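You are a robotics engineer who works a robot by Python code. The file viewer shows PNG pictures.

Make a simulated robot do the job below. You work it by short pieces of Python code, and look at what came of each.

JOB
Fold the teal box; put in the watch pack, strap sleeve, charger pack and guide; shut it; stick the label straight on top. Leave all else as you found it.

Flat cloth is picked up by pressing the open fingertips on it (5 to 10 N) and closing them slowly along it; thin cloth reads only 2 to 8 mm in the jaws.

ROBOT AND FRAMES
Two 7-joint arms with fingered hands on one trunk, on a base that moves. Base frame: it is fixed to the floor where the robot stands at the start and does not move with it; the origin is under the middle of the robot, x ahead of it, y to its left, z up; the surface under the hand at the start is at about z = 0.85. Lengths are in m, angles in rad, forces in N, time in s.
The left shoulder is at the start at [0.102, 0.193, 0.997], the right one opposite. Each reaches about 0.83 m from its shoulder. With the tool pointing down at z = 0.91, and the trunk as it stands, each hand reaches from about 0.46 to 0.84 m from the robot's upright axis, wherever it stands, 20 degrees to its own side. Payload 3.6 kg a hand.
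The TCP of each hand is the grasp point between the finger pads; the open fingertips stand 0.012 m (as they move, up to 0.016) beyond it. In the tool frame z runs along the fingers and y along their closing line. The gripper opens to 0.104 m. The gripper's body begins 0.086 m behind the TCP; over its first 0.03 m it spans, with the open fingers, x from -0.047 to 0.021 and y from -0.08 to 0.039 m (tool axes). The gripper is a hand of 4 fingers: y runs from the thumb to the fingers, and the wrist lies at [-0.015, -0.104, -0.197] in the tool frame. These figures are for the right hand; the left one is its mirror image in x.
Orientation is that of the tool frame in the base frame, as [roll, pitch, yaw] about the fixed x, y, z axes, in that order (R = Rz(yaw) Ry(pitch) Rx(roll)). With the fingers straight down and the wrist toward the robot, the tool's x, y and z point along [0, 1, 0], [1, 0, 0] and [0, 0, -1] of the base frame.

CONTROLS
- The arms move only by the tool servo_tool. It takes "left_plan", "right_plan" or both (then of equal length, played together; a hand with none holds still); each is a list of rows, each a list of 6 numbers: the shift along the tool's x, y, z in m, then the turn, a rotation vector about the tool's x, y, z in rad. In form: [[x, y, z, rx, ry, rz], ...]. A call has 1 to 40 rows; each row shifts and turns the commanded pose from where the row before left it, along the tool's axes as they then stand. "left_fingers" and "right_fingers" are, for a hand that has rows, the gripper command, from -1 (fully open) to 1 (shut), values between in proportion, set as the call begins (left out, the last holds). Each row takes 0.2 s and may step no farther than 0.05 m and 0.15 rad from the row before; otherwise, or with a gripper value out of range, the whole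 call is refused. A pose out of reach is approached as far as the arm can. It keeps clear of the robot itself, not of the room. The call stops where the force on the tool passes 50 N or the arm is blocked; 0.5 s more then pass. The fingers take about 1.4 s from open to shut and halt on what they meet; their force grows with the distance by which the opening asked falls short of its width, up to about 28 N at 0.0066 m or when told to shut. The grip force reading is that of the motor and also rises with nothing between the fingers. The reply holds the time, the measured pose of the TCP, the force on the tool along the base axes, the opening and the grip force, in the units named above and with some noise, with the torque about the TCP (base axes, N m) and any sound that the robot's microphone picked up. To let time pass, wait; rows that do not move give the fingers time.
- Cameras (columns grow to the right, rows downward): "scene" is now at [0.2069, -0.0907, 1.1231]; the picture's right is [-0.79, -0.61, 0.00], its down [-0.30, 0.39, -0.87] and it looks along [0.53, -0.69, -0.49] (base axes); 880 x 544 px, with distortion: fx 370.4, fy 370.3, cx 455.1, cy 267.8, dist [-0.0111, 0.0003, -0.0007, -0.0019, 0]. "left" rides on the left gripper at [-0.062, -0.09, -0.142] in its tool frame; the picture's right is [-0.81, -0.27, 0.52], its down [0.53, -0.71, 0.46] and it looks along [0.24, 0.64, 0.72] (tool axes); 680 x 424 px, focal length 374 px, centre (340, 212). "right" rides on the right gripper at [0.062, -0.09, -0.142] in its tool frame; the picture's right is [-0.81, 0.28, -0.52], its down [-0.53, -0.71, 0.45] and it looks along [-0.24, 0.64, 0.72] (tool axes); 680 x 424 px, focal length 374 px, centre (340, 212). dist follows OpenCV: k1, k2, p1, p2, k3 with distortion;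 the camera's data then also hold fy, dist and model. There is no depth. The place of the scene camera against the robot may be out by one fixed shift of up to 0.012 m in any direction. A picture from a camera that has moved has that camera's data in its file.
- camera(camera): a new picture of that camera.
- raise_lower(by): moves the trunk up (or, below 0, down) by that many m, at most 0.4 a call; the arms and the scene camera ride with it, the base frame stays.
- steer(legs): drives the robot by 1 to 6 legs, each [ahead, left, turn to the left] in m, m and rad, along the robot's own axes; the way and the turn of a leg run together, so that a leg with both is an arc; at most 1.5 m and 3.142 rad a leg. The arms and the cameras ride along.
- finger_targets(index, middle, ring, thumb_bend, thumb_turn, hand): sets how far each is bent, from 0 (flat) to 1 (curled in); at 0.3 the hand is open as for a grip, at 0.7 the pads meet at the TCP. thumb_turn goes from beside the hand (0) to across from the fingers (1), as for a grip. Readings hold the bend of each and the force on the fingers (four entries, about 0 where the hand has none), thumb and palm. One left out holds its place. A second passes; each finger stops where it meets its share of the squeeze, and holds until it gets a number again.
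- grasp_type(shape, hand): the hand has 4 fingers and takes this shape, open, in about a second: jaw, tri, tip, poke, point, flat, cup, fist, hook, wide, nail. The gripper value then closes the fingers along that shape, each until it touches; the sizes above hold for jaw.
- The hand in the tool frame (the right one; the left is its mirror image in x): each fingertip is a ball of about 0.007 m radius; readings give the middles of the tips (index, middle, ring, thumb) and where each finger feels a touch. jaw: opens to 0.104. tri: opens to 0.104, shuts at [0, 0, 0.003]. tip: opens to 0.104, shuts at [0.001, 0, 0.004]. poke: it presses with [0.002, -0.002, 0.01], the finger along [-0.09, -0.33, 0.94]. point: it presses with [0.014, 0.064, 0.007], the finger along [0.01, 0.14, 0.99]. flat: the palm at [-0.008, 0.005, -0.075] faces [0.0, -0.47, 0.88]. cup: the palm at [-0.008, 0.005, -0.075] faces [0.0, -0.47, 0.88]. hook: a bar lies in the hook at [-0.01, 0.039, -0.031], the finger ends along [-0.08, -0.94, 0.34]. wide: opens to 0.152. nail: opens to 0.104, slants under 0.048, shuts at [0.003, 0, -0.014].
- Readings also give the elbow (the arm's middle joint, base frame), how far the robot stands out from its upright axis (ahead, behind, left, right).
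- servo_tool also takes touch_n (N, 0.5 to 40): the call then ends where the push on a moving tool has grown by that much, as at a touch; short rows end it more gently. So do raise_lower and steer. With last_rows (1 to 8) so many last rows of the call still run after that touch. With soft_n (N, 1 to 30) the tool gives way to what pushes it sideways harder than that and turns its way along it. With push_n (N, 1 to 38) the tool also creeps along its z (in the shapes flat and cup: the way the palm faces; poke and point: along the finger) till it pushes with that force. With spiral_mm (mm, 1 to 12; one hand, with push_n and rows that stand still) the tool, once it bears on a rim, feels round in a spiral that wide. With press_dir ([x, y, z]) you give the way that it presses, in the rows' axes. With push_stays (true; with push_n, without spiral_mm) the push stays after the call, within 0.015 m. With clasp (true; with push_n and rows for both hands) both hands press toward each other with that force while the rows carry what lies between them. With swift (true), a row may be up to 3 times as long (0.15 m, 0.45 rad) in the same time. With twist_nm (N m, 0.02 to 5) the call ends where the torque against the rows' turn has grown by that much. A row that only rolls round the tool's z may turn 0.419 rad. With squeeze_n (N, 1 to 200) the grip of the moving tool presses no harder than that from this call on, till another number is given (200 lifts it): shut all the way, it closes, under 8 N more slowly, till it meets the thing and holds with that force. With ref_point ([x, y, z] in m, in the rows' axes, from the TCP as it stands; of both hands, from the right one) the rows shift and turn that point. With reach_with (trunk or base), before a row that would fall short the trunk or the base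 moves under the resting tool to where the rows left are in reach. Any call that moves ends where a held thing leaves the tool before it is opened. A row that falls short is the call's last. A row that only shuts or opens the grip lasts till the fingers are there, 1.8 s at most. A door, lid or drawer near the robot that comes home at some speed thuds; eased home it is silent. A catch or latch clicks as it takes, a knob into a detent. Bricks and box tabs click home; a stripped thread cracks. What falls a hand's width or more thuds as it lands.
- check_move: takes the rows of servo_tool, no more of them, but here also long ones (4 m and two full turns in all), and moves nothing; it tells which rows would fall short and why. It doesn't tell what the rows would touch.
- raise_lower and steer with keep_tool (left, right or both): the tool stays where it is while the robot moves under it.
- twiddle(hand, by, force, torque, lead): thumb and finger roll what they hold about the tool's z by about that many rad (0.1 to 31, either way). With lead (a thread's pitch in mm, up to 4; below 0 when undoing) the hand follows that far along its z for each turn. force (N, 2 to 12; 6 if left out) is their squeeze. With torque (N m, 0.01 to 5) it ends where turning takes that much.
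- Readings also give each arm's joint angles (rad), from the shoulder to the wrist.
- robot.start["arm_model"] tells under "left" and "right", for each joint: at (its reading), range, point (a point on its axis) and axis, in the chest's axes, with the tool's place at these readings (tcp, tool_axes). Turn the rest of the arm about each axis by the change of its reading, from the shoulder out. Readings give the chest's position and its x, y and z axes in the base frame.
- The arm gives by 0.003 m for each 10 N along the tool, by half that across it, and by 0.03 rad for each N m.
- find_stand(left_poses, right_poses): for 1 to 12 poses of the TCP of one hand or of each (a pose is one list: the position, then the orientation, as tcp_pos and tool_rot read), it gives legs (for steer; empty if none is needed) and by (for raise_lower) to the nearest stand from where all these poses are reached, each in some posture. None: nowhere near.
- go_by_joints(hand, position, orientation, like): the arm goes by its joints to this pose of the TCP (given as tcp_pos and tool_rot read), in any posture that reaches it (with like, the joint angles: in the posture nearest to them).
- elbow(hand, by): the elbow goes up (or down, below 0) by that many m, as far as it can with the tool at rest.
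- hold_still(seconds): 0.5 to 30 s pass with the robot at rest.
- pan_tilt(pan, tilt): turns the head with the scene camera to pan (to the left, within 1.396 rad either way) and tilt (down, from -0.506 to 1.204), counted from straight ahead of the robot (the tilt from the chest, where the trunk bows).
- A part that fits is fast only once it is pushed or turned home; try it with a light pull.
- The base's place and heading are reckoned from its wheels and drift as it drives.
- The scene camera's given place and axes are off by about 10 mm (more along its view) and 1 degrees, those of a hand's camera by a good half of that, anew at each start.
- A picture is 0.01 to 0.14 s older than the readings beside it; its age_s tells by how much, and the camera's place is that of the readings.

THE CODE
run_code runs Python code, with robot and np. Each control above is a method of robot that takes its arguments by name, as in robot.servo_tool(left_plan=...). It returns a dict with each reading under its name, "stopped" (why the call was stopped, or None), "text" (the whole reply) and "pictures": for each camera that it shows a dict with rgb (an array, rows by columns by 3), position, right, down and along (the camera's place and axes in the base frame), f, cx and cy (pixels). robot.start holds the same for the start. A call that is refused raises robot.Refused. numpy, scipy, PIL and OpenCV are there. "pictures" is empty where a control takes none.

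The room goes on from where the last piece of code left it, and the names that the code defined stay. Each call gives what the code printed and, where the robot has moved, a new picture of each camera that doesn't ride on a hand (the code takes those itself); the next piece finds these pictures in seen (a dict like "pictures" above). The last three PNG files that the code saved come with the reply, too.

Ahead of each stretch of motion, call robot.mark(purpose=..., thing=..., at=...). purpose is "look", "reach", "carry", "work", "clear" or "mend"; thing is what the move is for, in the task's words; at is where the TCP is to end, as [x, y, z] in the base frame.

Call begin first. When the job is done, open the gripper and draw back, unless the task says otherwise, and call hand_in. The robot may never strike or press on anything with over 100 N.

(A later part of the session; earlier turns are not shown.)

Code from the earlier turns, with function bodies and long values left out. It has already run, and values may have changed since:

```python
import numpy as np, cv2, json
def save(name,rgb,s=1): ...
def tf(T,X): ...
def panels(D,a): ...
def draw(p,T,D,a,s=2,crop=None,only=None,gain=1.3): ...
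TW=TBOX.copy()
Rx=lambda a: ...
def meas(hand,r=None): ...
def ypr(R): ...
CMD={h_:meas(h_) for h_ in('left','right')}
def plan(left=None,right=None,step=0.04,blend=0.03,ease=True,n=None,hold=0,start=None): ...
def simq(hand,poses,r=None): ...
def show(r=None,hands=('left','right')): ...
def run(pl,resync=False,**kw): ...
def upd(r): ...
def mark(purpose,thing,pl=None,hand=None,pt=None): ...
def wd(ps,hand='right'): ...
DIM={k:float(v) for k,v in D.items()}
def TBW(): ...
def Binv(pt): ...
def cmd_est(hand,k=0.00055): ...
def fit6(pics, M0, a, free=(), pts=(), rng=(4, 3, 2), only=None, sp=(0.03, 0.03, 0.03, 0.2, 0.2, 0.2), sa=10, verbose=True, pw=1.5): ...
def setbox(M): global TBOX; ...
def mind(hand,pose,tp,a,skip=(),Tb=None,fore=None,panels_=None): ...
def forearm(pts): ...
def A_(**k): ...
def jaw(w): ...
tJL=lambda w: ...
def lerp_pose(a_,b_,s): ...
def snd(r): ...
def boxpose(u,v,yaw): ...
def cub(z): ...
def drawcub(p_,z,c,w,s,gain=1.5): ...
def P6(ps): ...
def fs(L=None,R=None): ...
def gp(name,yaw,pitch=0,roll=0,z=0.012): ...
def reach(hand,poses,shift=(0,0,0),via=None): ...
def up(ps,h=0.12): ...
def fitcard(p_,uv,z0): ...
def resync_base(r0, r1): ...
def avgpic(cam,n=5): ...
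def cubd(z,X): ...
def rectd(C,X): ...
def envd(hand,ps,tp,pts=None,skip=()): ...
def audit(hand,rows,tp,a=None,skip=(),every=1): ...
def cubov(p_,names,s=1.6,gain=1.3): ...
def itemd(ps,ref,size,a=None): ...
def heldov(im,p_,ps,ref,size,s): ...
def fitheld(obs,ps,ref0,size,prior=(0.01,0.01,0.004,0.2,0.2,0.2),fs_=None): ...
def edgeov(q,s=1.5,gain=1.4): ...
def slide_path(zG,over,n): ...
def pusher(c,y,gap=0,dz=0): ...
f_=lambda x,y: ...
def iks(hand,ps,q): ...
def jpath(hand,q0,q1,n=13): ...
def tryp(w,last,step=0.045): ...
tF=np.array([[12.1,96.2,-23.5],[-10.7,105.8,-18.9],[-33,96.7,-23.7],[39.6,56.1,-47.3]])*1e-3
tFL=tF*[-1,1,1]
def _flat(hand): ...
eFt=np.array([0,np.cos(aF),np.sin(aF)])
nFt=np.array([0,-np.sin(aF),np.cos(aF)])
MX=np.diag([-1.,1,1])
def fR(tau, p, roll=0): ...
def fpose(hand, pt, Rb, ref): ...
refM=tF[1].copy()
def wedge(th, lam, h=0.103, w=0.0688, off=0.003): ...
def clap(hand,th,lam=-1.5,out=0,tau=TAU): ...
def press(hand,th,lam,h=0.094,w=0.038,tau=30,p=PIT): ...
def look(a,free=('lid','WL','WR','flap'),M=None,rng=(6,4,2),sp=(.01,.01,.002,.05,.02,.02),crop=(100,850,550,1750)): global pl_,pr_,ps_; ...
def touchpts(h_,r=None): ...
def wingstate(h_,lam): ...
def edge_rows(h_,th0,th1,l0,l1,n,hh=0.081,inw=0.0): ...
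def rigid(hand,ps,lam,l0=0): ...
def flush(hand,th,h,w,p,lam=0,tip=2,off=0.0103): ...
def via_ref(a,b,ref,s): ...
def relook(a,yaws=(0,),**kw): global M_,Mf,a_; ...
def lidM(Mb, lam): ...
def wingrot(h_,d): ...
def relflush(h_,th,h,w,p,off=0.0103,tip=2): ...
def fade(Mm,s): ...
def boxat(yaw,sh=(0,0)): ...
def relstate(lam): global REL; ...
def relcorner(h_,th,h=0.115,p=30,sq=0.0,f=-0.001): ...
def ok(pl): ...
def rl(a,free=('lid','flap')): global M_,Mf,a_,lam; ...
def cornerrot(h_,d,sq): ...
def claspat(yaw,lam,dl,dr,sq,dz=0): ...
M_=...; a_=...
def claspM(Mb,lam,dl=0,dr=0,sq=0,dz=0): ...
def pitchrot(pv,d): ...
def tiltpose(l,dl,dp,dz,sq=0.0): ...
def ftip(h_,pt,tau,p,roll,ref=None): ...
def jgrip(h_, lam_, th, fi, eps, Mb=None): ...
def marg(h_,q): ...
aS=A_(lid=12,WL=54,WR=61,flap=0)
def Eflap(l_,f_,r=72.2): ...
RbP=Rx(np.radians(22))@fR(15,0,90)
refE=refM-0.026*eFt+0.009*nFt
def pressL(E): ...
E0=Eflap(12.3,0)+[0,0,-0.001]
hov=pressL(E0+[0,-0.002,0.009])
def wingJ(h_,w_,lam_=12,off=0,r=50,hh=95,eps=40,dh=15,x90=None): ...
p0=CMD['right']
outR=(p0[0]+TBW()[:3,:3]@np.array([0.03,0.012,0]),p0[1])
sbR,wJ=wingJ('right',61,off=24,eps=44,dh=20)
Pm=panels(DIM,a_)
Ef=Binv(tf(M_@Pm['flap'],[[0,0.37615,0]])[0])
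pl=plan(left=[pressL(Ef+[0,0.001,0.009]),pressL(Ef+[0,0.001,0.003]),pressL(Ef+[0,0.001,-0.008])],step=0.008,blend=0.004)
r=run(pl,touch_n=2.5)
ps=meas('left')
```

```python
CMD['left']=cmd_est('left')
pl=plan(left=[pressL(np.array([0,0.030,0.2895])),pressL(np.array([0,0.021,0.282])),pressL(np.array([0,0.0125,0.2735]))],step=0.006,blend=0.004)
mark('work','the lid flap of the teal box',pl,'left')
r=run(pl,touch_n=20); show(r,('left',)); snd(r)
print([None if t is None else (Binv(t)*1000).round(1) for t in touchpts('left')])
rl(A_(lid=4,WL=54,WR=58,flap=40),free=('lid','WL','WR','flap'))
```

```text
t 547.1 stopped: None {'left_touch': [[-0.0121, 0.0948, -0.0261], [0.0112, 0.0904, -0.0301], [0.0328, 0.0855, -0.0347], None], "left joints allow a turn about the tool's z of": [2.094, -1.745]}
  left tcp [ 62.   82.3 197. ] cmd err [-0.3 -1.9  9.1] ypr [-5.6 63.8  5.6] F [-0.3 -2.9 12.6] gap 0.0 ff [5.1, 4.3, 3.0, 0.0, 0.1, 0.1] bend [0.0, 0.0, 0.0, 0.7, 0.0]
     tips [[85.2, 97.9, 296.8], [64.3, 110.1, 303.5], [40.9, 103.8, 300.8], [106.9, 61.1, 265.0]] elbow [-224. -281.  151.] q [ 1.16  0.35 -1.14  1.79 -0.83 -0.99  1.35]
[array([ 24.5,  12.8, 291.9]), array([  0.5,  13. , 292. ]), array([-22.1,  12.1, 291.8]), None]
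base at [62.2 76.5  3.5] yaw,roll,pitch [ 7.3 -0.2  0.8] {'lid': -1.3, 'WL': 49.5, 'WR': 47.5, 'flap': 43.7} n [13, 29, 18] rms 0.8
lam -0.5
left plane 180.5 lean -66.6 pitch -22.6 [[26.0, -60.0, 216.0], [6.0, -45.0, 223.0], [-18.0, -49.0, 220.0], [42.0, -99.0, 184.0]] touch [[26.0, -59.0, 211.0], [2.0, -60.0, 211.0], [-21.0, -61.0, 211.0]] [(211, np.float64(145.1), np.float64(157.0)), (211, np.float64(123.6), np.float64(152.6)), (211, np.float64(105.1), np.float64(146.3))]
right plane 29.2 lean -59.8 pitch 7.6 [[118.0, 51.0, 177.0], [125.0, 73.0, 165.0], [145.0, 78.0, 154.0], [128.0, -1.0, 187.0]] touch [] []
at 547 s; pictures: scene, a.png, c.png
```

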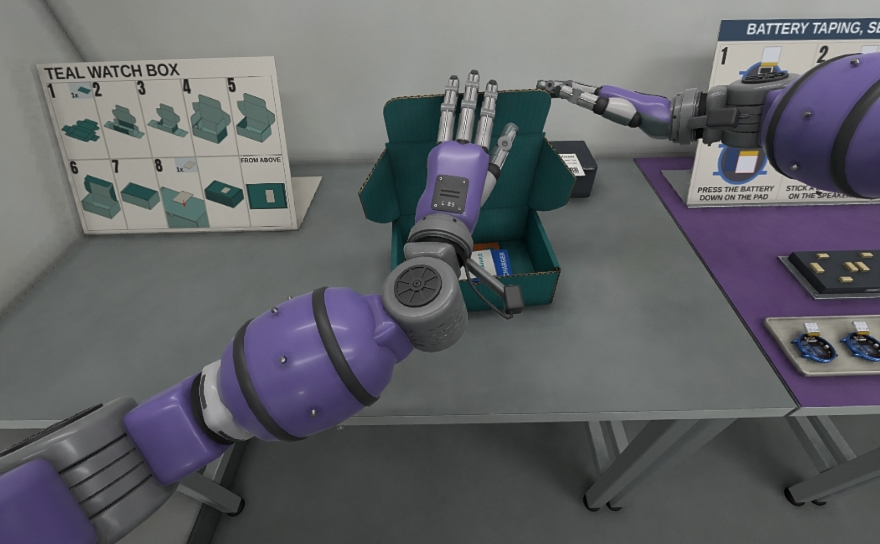

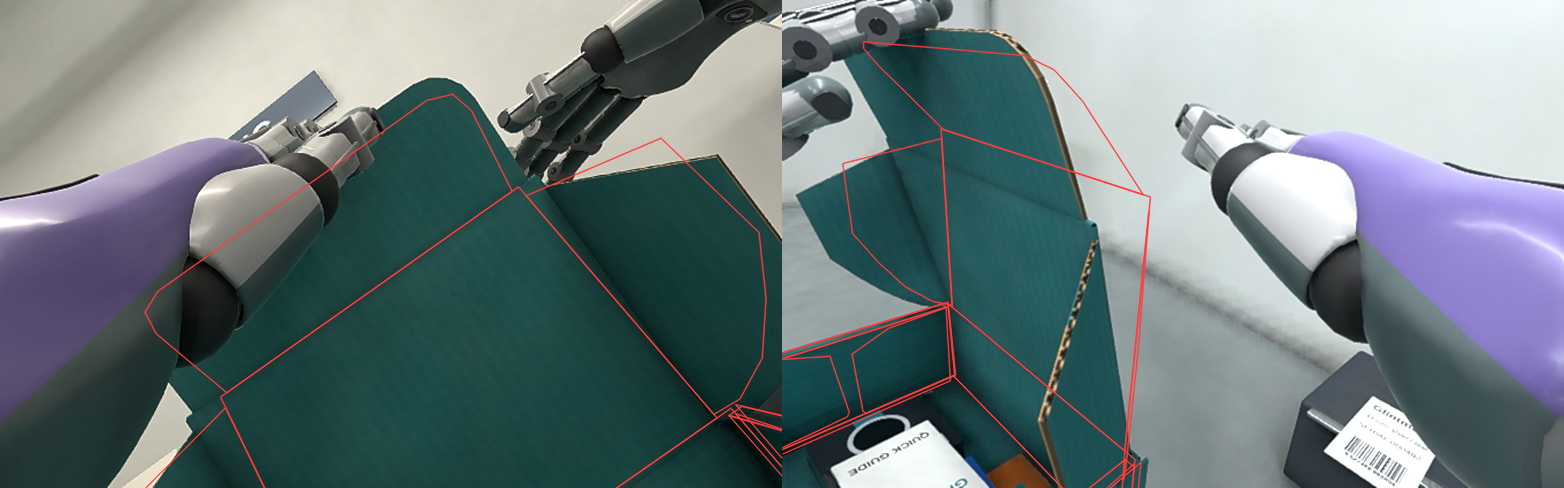

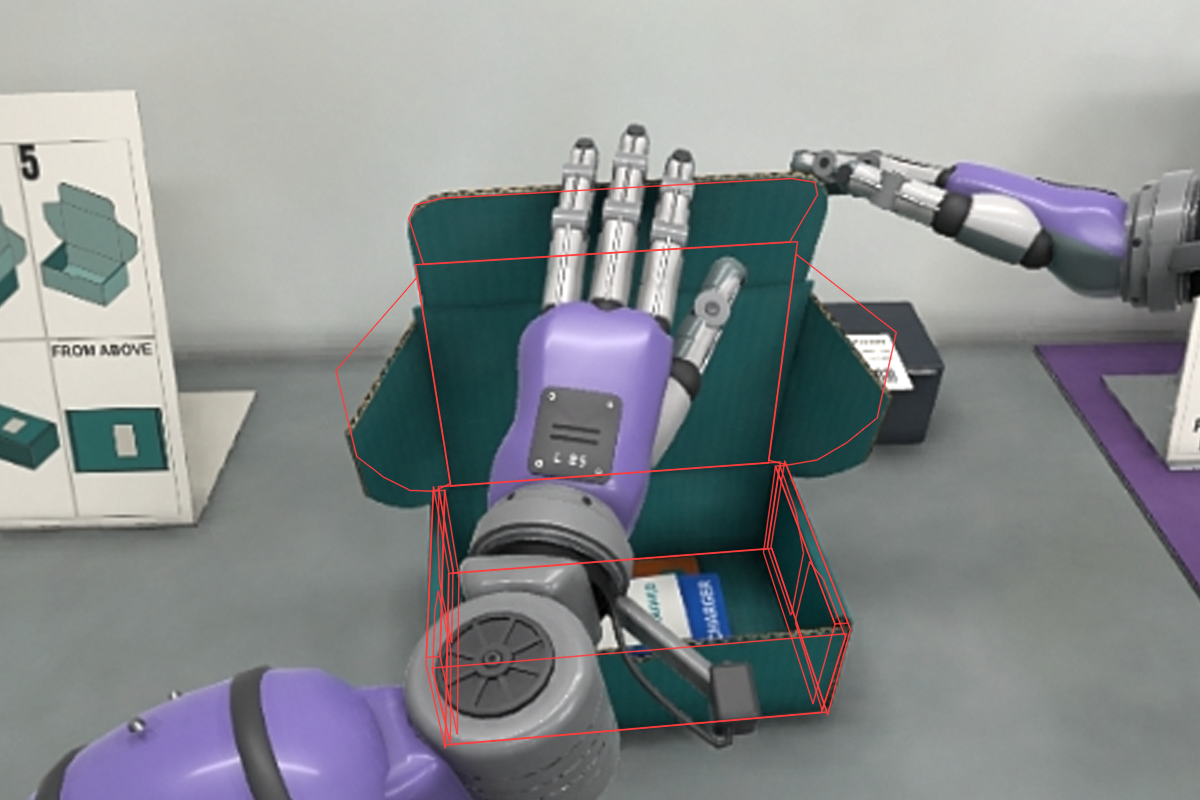

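```python
Mf=boxpose(0.0625,0.080,8.1)
rl(A_(lid=13.5,WL=54,WR=58,flap=6),free=('lid','WL','WR','flap'))
```

```text
base at [62.3 80.  -0.6] yaw,roll,pitch [ 8.5 -0.   1.1] {'lid': 12.7, 'WL': 53.3, 'WR': 58.0, 'flap': 10.1} n [21, 50, 49] rms 0.91
lam 13.8
left plane 178.5 lean -80.9 pitch -8.8 [[25.0, -9.0, 225.0], [6.0, 8.0, 228.0], [-18.0, 4.0, 226.0], [41.0, -55.0, 203.0]] touch [[25.0, -9.0, 220.0], [1.0, -9.0, 220.0], [-21.0, -10.0, 220.0]] [(220, np.float64(132.5), np.float64(177.4)), (220, np.float64(108.5), np.float64(177.0)), (220, np.float64(86.1), np.float64(175.6))]
right plane 21.9 lean -46.9 pitch 17.3 [[120.0, 88.0, 160.0], [128.0, 106.0, 144.0], [147.0, 107.0, 132.0], [129.0, 39.0, 183.0]] touch [] []
at 547 s; pictures: a.png, c.png
```

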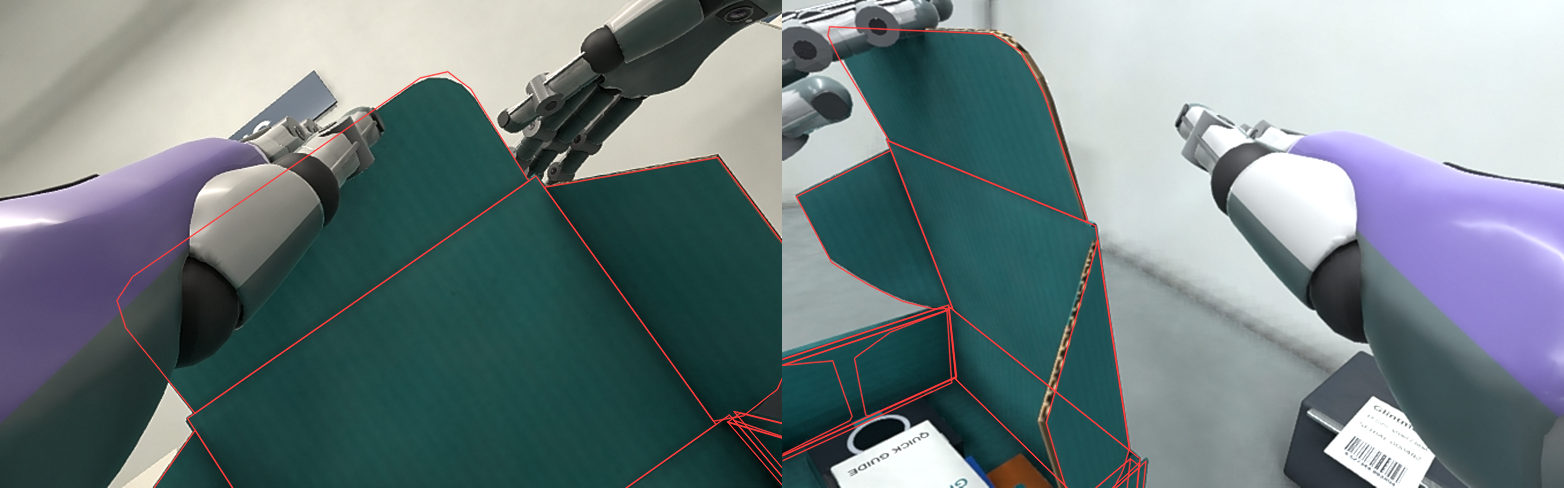

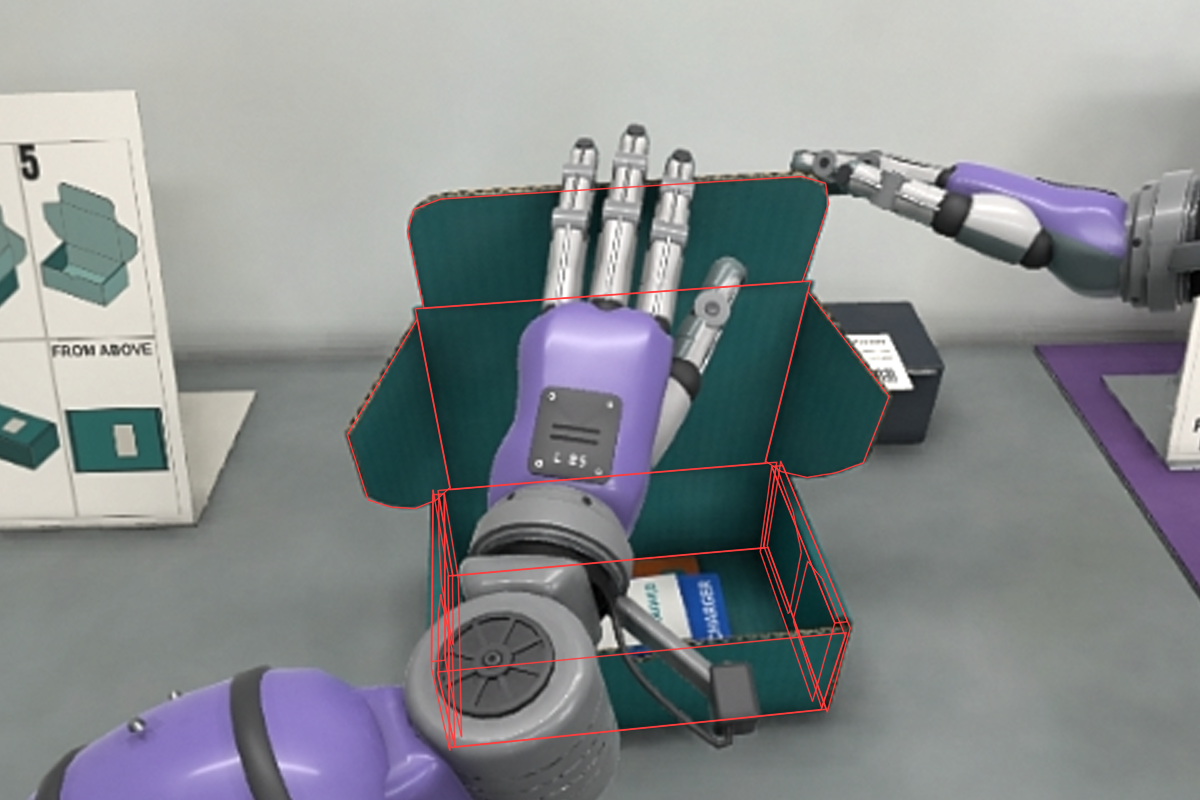

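```python
Mf=boxpose(0.0625,0.081,8.2); setbox(Mf)
p0=CMD['left']; d_=lambda v,z:(p0[0]+TBW()[:3,:3]@np.array([0,v,z])*1e-3,p0[1])
pl=plan(left=[d_(-1,-9),d_(-8,-15)],step=0.005,blend=0.003)
mark('work','the lid flap of the teal box',pl,'left')
r=run(pl,touch_n=9); show(r,('left',)); snd(r)
tp=[Binv(t) for t in touchpts('left') if t is not None]; print((np.array(tp)*1000).round(1))
def lamphi(E):
    dv,dz=76.4-E[1]*1000,E[2]*1000-80.5; D=np.hypot(dv,dz); ph=np.arccos(np.clip((D*D-149.5**2-72.2**2)/(2*149.5*72.2),-1,1))
    return np.degrees(np.arctan2(dv,dz)-np.arcsin(72.2*np.sin(ph)/D)),np.degrees(ph)
l0,f0=lamphi(np.mean(tp,0)); print(l0,f0)
rl(A_(lid=l0,WL=54,WR=58,flap=f0),free=('lid','WL','WR','flap'))
```

```text
t 548.6 stopped: None {'left_touch': [[-0.0121, 0.0878, -0.0155], None, [0.0317, 0.079, -0.0222], None], "left joints allow a turn about the tool's z of": [2.094, -1.745]}
  left tcp [ 62.7  75.1 176.4] cmd err [-0.8 -1.1  3.5] ypr [-5.5 63.3  5.7] F [-0.7 -1.8  3.1] gap 0.096 ff [1.8, 0.0, 2.7, 0.1, 0.0, 0.1] bend [0.05, 0.0, 0.03, 0.7, 0.0]
     tips [[86.0, 96.9, 264.5], [64.5, 106.3, 280.4], [41.0, 102.5, 270.3], [107.8, 54.6, 244.5]] elbow [-221. -287.  145.] q [ 1.12  0.35 -1.15  1.78 -0.88 -0.99  1.38]
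[[ 25.3  14.2 260.2]
 [-19.9  15.  259.7]]
-1.482112561148477 66.94356326003154
base at [62.8 81.5 -0.6] yaw,roll,pitch [9.  0.3 1.6] {'lid': -1.6, 'WL': 52.1, 'WR': 59.1, 'flap': 56.9} n [10, 39, 45] rms 1.0
lam -0.0
left plane 179.5 lean -67.6 pitch -21.6 [[25.0, -65.0, 184.0], [6.0, -52.0, 200.0], [-18.0, -52.0, 190.0], [40.0, -110.0, 164.0]] touch [[25.0, -63.0, 180.0], [-20.0, -62.0, 179.0]] [(180, np.float64(146.2), np.float64(155.7)), (179, np.float64(106.4), np.float64(146.3))]
right plane 30.4 lean -59.3 pitch 7.9 [[121.0, 45.0, 176.0], [129.0, 67.0, 165.0], [148.0, 71.0, 153.0], [130.0, -7.0, 187.0]] touch [] []
at 549 s; pictures: scene, a.png, c.png
```

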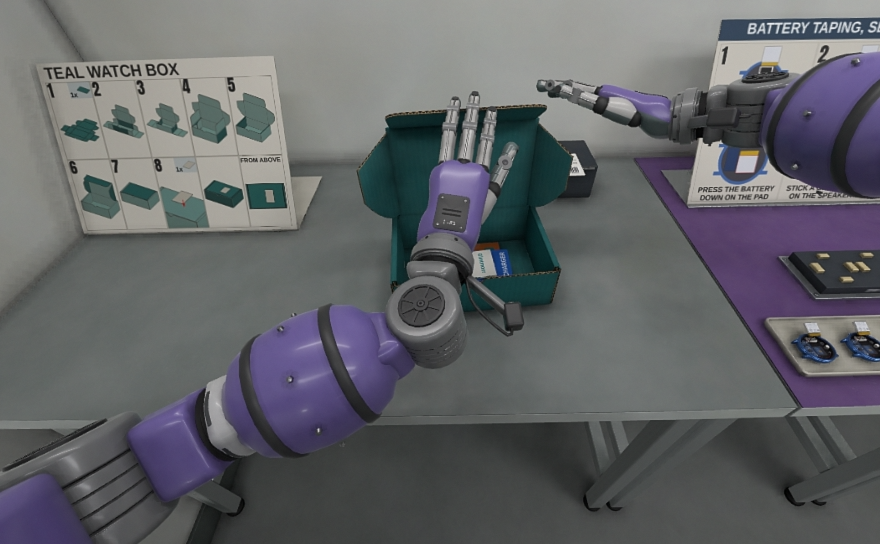

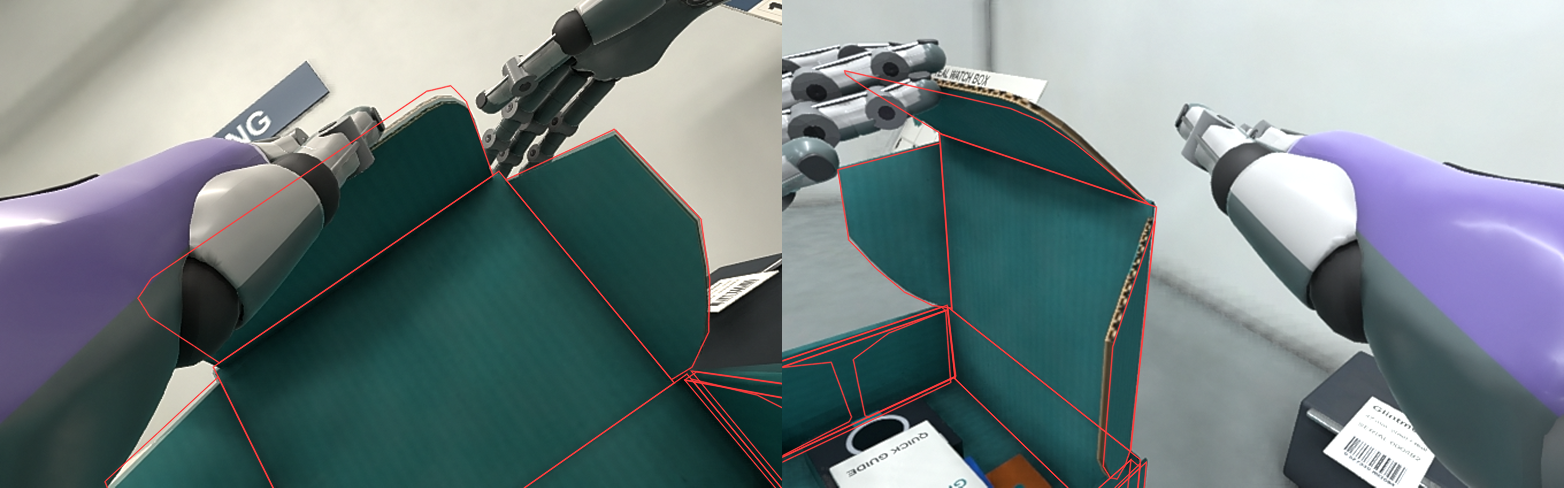

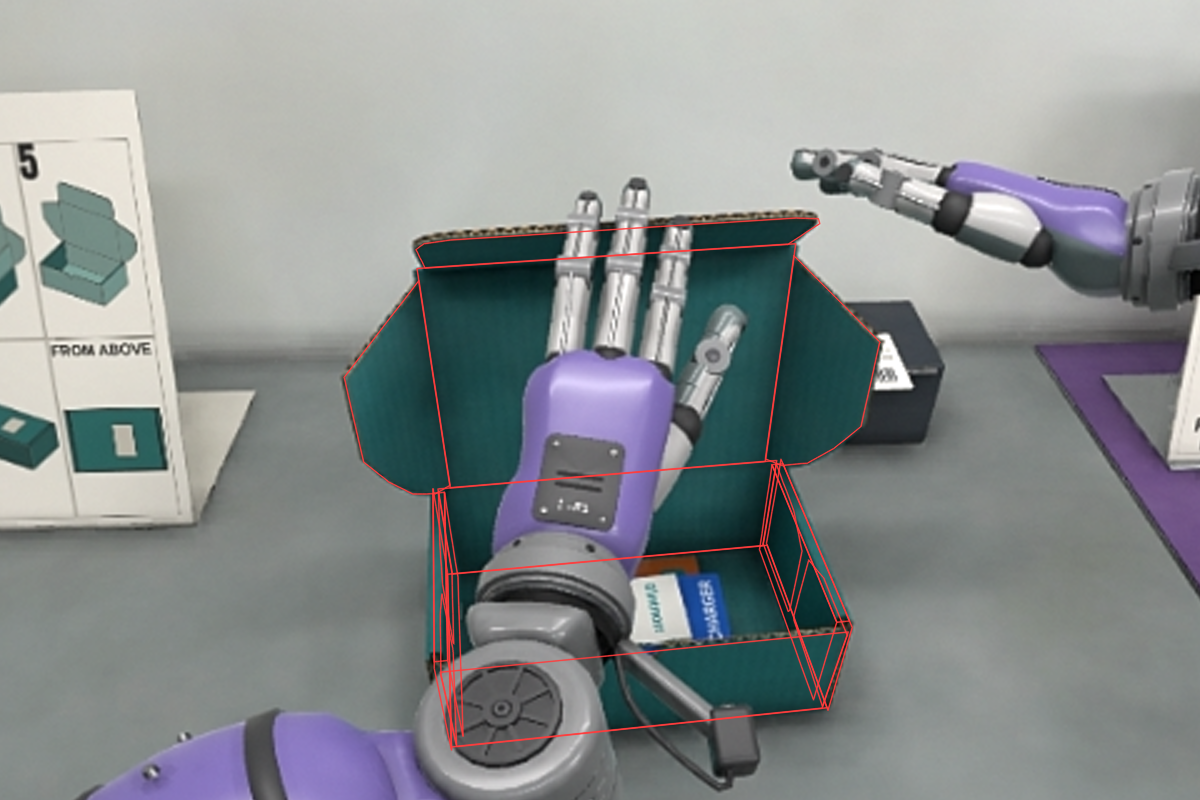

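```python
Mf=boxpose(0.0625,0.081,8.3); setbox(Mf)
p0=CMD['left']
pl=plan(left=[d_(-8,-12),d_(-14,-27),d_(-16,-44),d_(-14,-60)],step=0.01,blend=0.006)
mark('work','the lid flap of the teal box',pl,'left')
r=run(pl,touch_n=3); show(r,('left',)); snd(r)
tp=[Binv(t) for t in touchpts('left') if t is not None]; print((np.array(tp)*1000).round(1))
rl(A_(lid=4,WL=54,WR=58,flap=110),free=('lid','WL','WR','flap'))
```

```text
t 552.6 stopped: None {'left_touch': [None, [0.011, 0.0998, -0.0188], [0.0318, 0.0926, -0.0241], None], "left joints allow a turn about the tool's z of": [2.269, -1.745]}
  left tcp [ 65.5  60.2 115.6] cmd err [ 0.  -2.2  2.7] ypr [-5.7 63.1  5.8] F [ 0.9 -0.6  2.6] gap 0.096 ff [0.0, 0.9, 1.9, 0.1, 0.0, 0.0] bend [0.0, 0.0, 0.0, 0.7, 0.0]
     tips [[90.1, 79.2, 210.7], [66.8, 90.1, 219.9], [46.2, 84.3, 218.1], [110.8, 39.7, 183.6]] elbow [-218. -309.  128.] q [ 1.04  0.35 -1.21  1.69 -1.06 -0.98  1.55]
[[  5.8   6.7 213.7]
 [-16.6   4.1 211.8]]
base at [63.2 80.7  0.5] yaw,roll,pitch [ 7.9 -0.3  1.1] {'lid': 0.2, 'WL': 54.1, 'WR': 58.7, 'flap': 102.9} n [22, 44, 31] rms 0.86
lam 1.3
left plane 181.0 lean -69.0 pitch -20.2 [[26.0, -79.0, 132.0], [5.0, -64.0, 141.0], [-16.0, -67.0, 139.0], [41.0, -121.0, 106.0]] touch [[5.0, -66.0, 135.0], [-17.0, -69.0, 133.0]] [(135, np.float64(130.1), np.float64(150.7)), (133, np.float64(113.1), np.float64(143.9))]
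right plane 28.3 lean -58.2 pitch 8.8 [[118.0, 52.0, 175.0], [126.0, 73.0, 163.0], [145.0, 78.0, 151.0], [128.0, 0.0, 187.0]] touch [] []
at 553 s; pictures: scene, a.png, c.png
```

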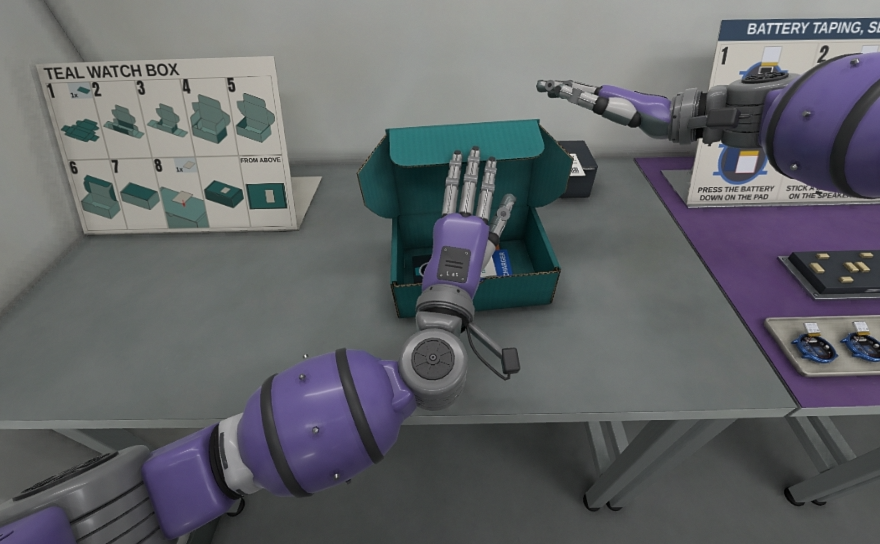

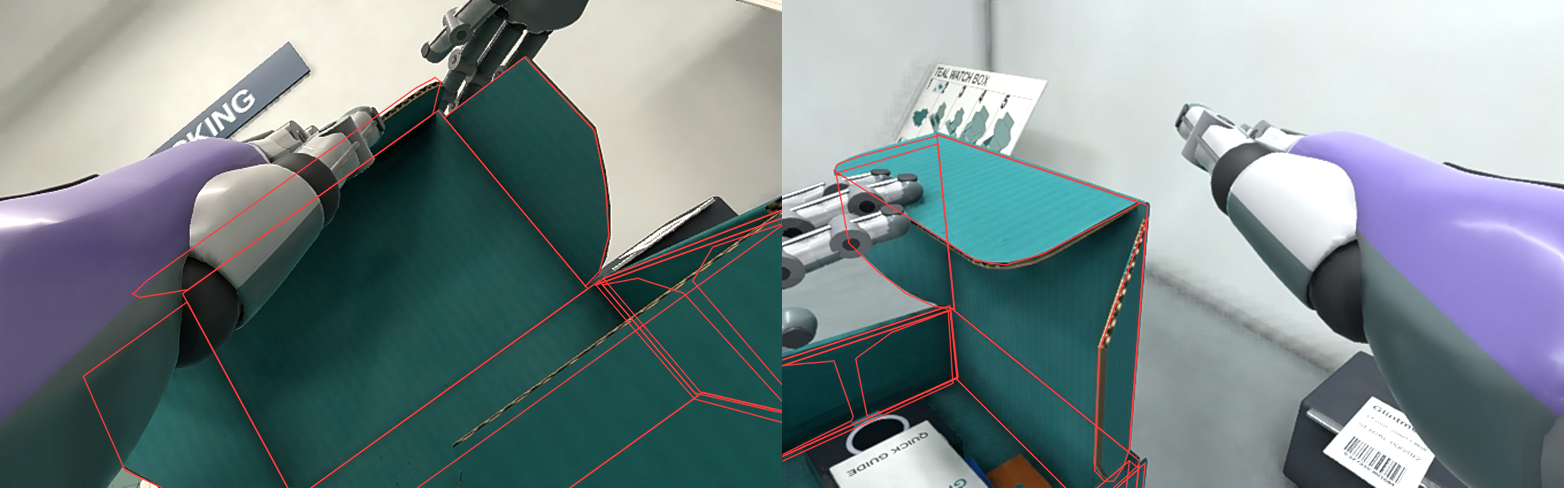

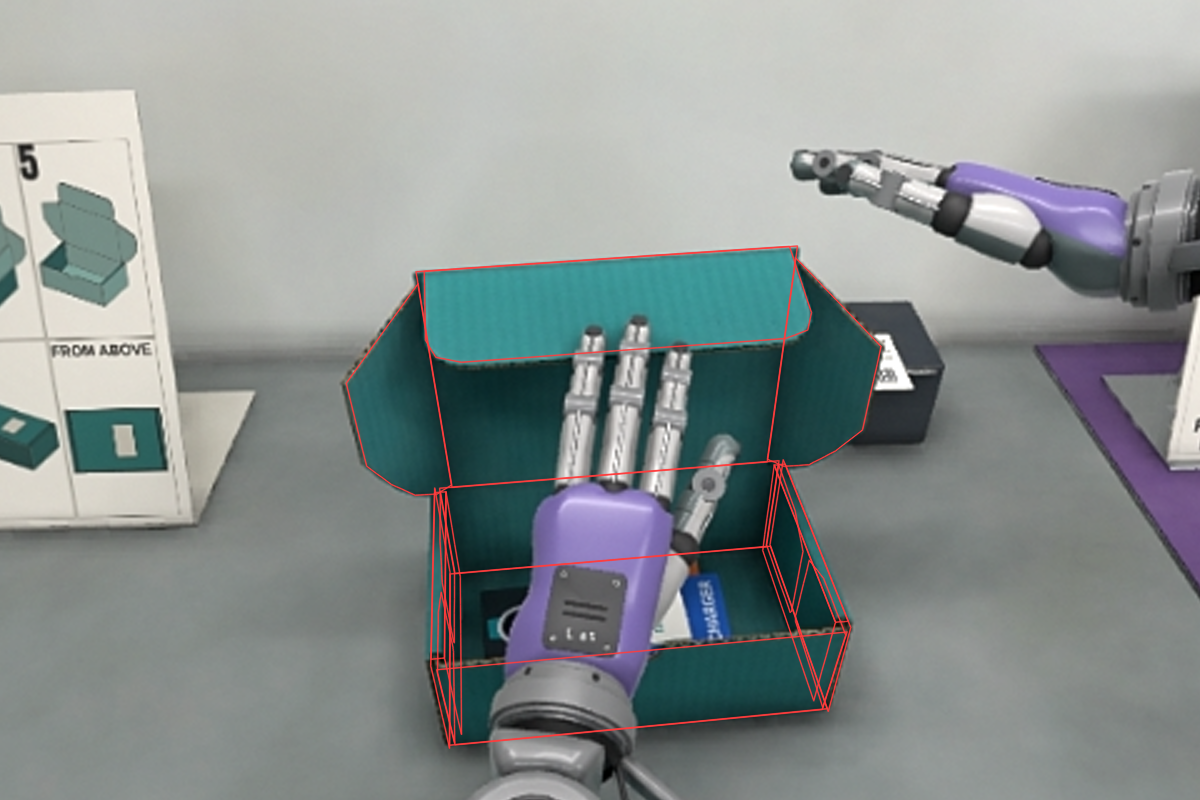

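```python
Mf=boxpose(0.063,0.081,8.1); setbox(Mf)
p0=CMD['left']
pl=plan(left=[d_(3,-12),d_(10,-26)],step=0.008,blend=0.006)
print([mind('left',ps,tFL,A_(lid=2,WL=54,WR=58,flap=128),skip=(('middle_tip','flap'),('ring_tip','flap'),('index_tip','flap'))) for ps in pl['left']][-1])
mark('work','the lid flap of the teal box',pl,'left')
r=run(pl,touch_n=2.5); show(r,('left',)); snd(r)
tp=[Binv(t) for t in touchpts('left') if t is not None]; print((np.array(tp)*1000).round(1))
rl(A_(lid=2,WL=54,WR=58,flap=126),free=('lid','WL','WR','flap'))
```

```text
(np.float64(13.0), 'thenar:F')
t 554.4 stopped: None {'left_touch': [None, [0.0105, 0.1026, -0.0128], [0.0323, 0.0955, -0.0194], None], "left joints allow a turn about the tool's z of": [2.094, -1.92]}
  left tcp [63.7 71.6 90. ] cmd err [-0.3 -0.7  3.1] ypr [-5.7 63.1  5.8] F [ 1.2 -1.1  2.1] gap 0.096 ff [0.0, 1.5, 1.3, 0.1, 0.0, 0.1] bend [0.0, 0.0, 0.0, 0.7, 0.0]
     tips [[88.3, 90.6, 185.1], [67.5, 103.1, 193.6], [42.8, 96.4, 190.2], [109.0, 51.1, 158.0]] elbow [-212. -309.  120.] q [ 1.03  0.33 -1.22  1.58 -1.13 -0.95  1.65]
[[  7.2  24.6 187.9]
 [-16.4  21.1 186.8]]
base at [62.7 79.9  1.6] yaw,roll,pitch [ 7.9 -0.3  1.1] {'lid': 0.8, 'WL': 54.3, 'WR': 59.4, 'flap': 131.8} n [14, 42, 32] rms 0.73
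lam 1.9
left plane 181.0 lean -69.6 pitch -19.6 [[27.0, -66.0, 107.0], [8.0, -50.0, 115.0], [-17.0, -54.0, 111.0], [42.0, -109.0, 81.0]] touch [[8.0, -47.0, 109.0], [-16.0, -51.0, 108.0]] [(109, np.float64(123.7), np.float64(159.0)), (108, np.float64(104.0), np.float64(152.4))]
right plane 27.9 lean -57.7 pitch 9.2 [[118.0, 55.0, 174.0], [126.0, 76.0, 162.0], [146.0, 80.0, 151.0], [129.0, 3.0, 187.0]] touch [] []
at 554 s; pictures: scene, a.png, c.png
```

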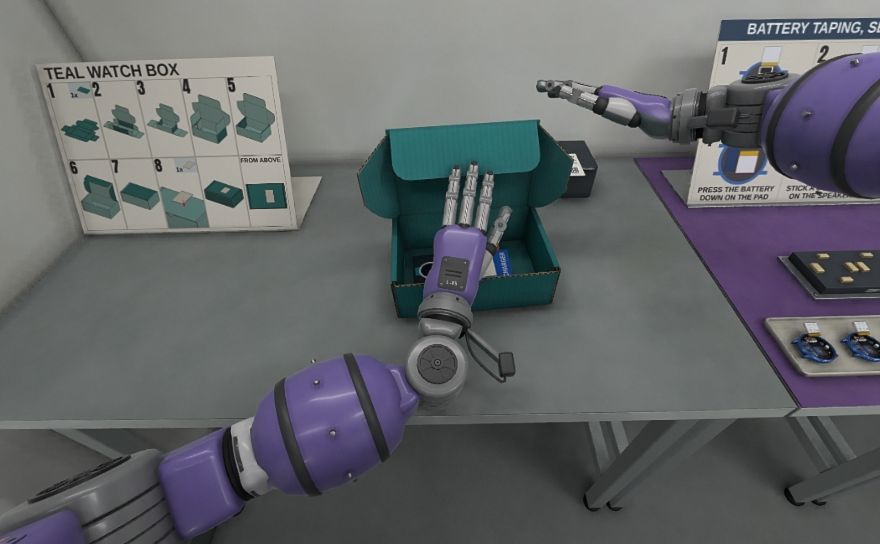

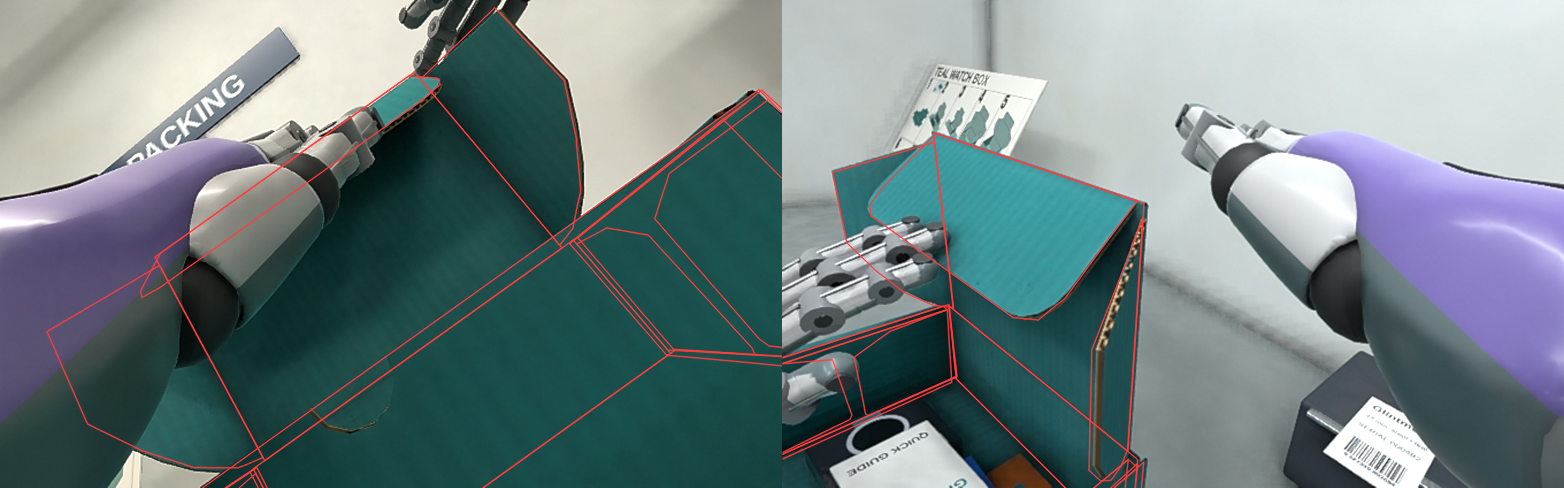

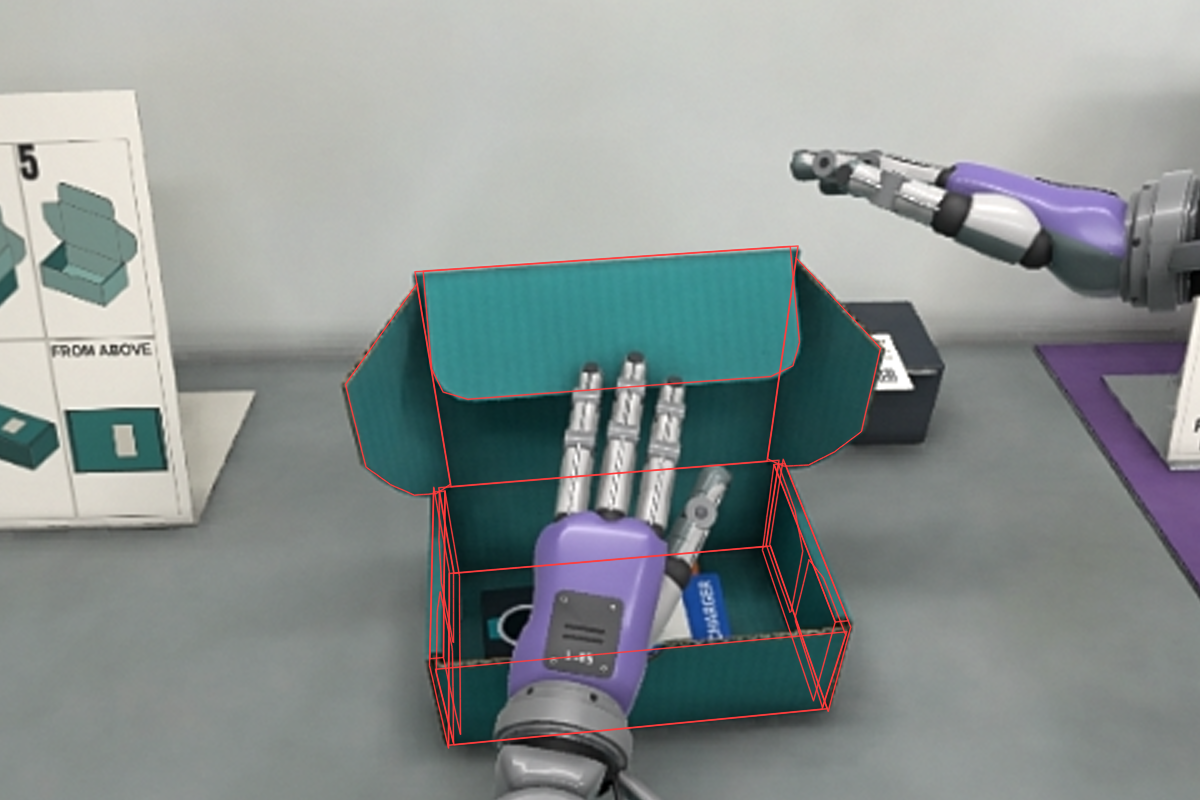

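```python
Mf=boxpose(0.063,0.0805,8.0); setbox(Mf)
aS=A_(lid=7,WL=54,WR=59,flap=78)
CMD['left']=cmd_est('left'); p0=CMD['left']
sbL,wJ=wingJ('left',54,lam_=7,off=26,eps=44,dh=20)
w1=d_(-22,30); w2=d_(-40,72)
mid=via_ref(w2,sbL,MX@refM,0.5); mid=(mid[0]+TBW()[:3,:3]@np.array([-0.05,-0.03,0.02]),mid[1])
pl=plan(left=[w1,w2,mid,sbL],step=0.035,blend=0.02)
ok(pl)
for ps,(q,e,pts) in zip(pl['left'],simq('left',pl['left'])): print((Binv(ps[0]+ps[1]@(MX@refM))*1000).round(),mind('left',ps,tFL,aS,fore=forearm(pts)),envd('left',ps,tFL,pts),q.round(2),round(e*1000))
print(wd([sbL],'left'),mind('left',sbL,tJL(.104),aS))
```

```text
every row is in reach
[  6.  16. 200.] (np.float64(23.9), 'thenar:F') (259.0, 'index_tip:label') [ 1.03  0.33 -1.22  1.61 -1.12 -0.96  1.62] 0
[  6.   2. 219.] (np.float64(8.2), 'middle_tip:flap') (276.0, 'index_tip:label') [ 1.02  0.35 -1.21  1.71 -1.07 -0.99  1.53] 0
[  6. -12. 249.] (np.float64(-0.6), 'ring_tip:flap') (301.0, 'index_tip:label') [ 1.02  0.37 -1.19  1.84 -0.99 -1.04  1.41] 0
[-10. -10. 266.] (np.float64(15.2), 'ring_tip:flap') (319.0, 'index_tip:label') [ 1.04  0.44 -1.15  1.95 -0.84 -1.02  1.35] 0
[-33.   2. 268.] (np.float64(15.6), 'index_tip:flap') (330.0, 'index_tip:label') [ 1.07  0.55 -1.11  2.02 -0.66 -0.96  1.35] 0
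[-56.  14. 270.] (np.float64(15.6), 'middle_tip:flap') (307.0, 'fore:wallL') [ 1.1   0.65 -1.07  2.07 -0.49 -0.88  1.36] 0
[-78.  26. 271.] (np.float64(17.4), 'middle:flap') (279.0, 'fore:wallL') [ 1.15  0.76 -1.05  2.08 -0.31 -0.79  1.37] 0
[-100.   37.  272.] (np.float64(24.4), 'index_tip:flap') (255.0, 'fore:wallL') [ 1.2   0.87 -1.05  2.08 -0.12 -0.67  1.37] 0
[-116.   53.  270.] (np.float64(24.3), 'thumb_tip:flap') (239.0, 'fore:wallL') [ 1.29  0.94 -1.08  2.02  0.08 -0.54  1.35] 0
[-120.   77.  264.] (np.float64(22.7), 'thumb_tip:flap') (236.0, 'fore:wallL') [ 1.43  0.96 -1.19  1.9   0.31 -0.41  1.27] 0
[-125.  100.  258.] (np.float64(27.3), 'thumb_tip:flap') (223.0, 'ring_tip:card') [ 1.64  0.96 -1.41  1.76  0.6  -0.25  1.16] 0
[-128.  123.  252.] (np.float64(33.3), 'thumb_tip:flap') (203.0, 'ring_tip:card') [ 2.    0.9  -1.87  1.6   0.98 -0.01  1.04] 0
[-132.  146.  246.] (np.float64(38.9), 'thumb_tip:lid') (183.0, 'ring_tip:card') [ 2.31  0.7  -2.41  1.42  1.06  0.33  1.32] 0
[-134.  161.  241.] (np.float64(46.8), 'thumb_tip:lid') (168.0, 'ring:card') [ 2.33  0.59 -2.55  1.26  0.99  0.5   1.54] 0
[-134.  167.  239.] (np.float64(51.1), 'thumb_tip:lid') (162.0, 'ring:card') [ 2.31  0.57 -2.56  1.19  0.91  0.55  1.65] 0
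[0.529] (np.float64(18.7), 'thumb_tip:WL')
at 554 s; pictures: scene
```

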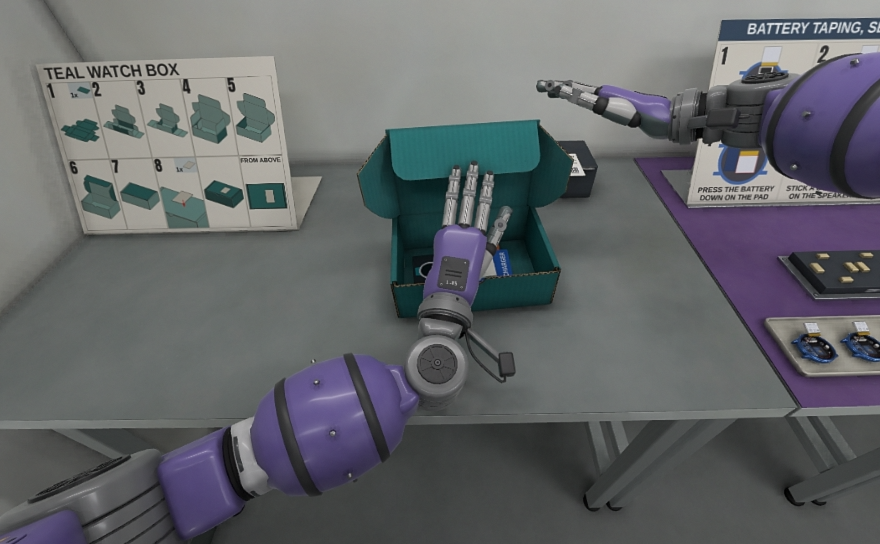

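```python
w1=d_(-22,30); w2=d_(-44,80)
pl=plan(left=[w1,w2],step=0.025,blend=0.02)
mark('clear','the lid flap of the teal box',pl,'left')
r=run(pl); show(r,('left',)); snd(r)
pl_=avgpic('left',2); pr_=avgpic('right',2); ps_=avgpic('scene',2)
for l0,f0 in((3,70),(3,80),(8,78),(6,90)):
    M1,a1=fit6([pl_,ps_,pr_],Mf,A_(lid=l0,WL=54,WR=59,flap=f0),free=('lid','WL','WR','flap'),rng=(14,10,8,6,4,3,2),sp=(.005,.005,.002,.03,.005,.005),sa=10)
save('a.png',np.hstack([draw(pl_,TW@M1,DIM,a1,s=1.15),draw(pr_,TW@M1,DIM,a1,s=1.15)]))
```

```text
t 556.0 stopped: None {"left joints allow a turn about the tool's z of": [2.269, -1.745]}
  left tcp [ 69.2  27.6 167.2] cmd err [-0.  -1.  -1.6] ypr [-5.8 62.6  5.7] F [0.4 0.3 0.1] gap 0.096 ff [0.1, 0.1, 0.1, 0.1, 0.0, 0.1] bend [0.0, 0.0, 0.0, 0.7, 0.0]
     tips [[93.6, 47.4, 262.2], [71.9, 59.5, 270.9], [49.9, 53.6, 266.7], [114.3, 7.7, 235.4]] elbow [-230. -307.  130.] q [ 1.05  0.38 -1.19  1.93 -0.91 -1.09  1.32]
base at [61.5 79.9  1. ] yaw,roll,pitch [8.5 0.  0.3] {'lid': 6.1, 'WL': 54.3, 'WR': 58.0, 'flap': 66.5} n [17, 33, 39] rms 0.84
base at [61.5 79.9  1. ] yaw,roll,pitch [8.5 0.  0.3] {'lid': 6.1, 'WL': 54.3, 'WR': 58.0, 'flap': 66.5} n [17, 33, 39] rms 0.85
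base at [61.5 79.9  1. ] yaw,roll,pitch [8.5 0.  0.3] {'lid': 6.1, 'WL': 54.3, 'WR': 58.0, 'flap': 66.5} n [17, 33, 39] rms 0.84
base at [62.3 79.4  1.4] yaw,roll,pitch [8.3 0.2 0.2] {'lid': 7.3, 'WL': 52.1, 'WR': 61.8, 'flap': 58.6} n [15, 30, 31] rms 0.92
at 556 s; pictures: scene, a.png
```

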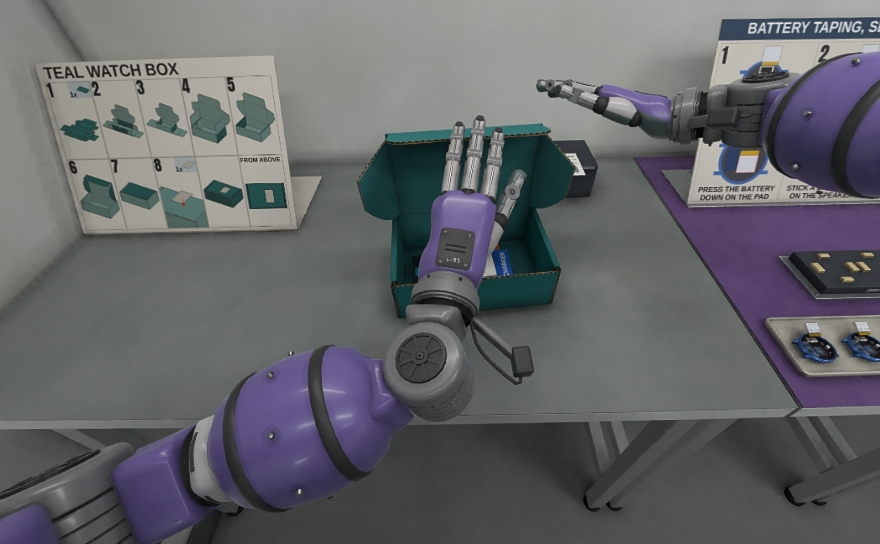

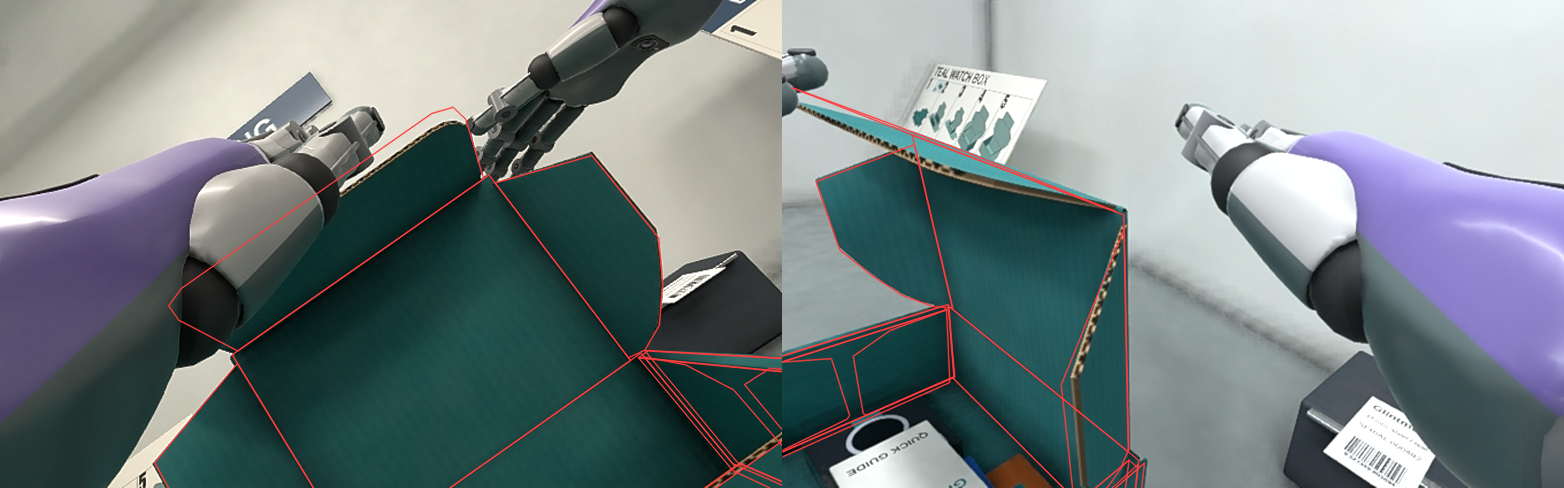

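```python
Mf=boxpose(0.0622,0.080,8.3); setbox(Mf); aS=A_(lid=6.5,WL=54,WR=58.5,flap=66.5)
CMD['left']=meas('left'); p0=CMD['left']
sbL,wJ=wingJ('left',54,lam_=6.5,off=26,eps=44,dh=20)
mid=via_ref(p0,sbL,MX@refM,0.5); mid=(mid[0]+TBW()[:3,:3]@np.array([-0.055,-0.04,0.025]),mid[1])
pl=plan(left=[mid,sbL],step=0.035,blend=0.03)
cl=[mind('left',ps,tFL,aS,fore=forearm(pts))[0] for ps,(q,e,pts) in zip(pl['left'],simq('left',pl['left']))]; print(np.round(cl))
print(mind('left',sbL,tJL(.104),aS),mind('right',meas('right'),jaw(.104),aS))
if min(cl)>10 and ok(pl):
    mark('mend','the lid wings of the teal box',pl,'left')
    r=run(pl); show(r,('left',)); snd(r)
    if not r['stopped']:
        for h_ in('left','right'): r=upd(robot.grasp_type(shape='jaw',hand=h_))
        show(r)
        rl(aS,free=('lid','WL','WR','flap'))
```

```text
[12.  9.  9. 11. 14. 19. 25. 19. 24. 33. 40. 47. 51.]
(np.float64(18.7), 'thumb_tip:WL') (np.float64(14.9), 'thumb_tip:WR')
at 556 s; pictures: none, as the robot has not moved
```

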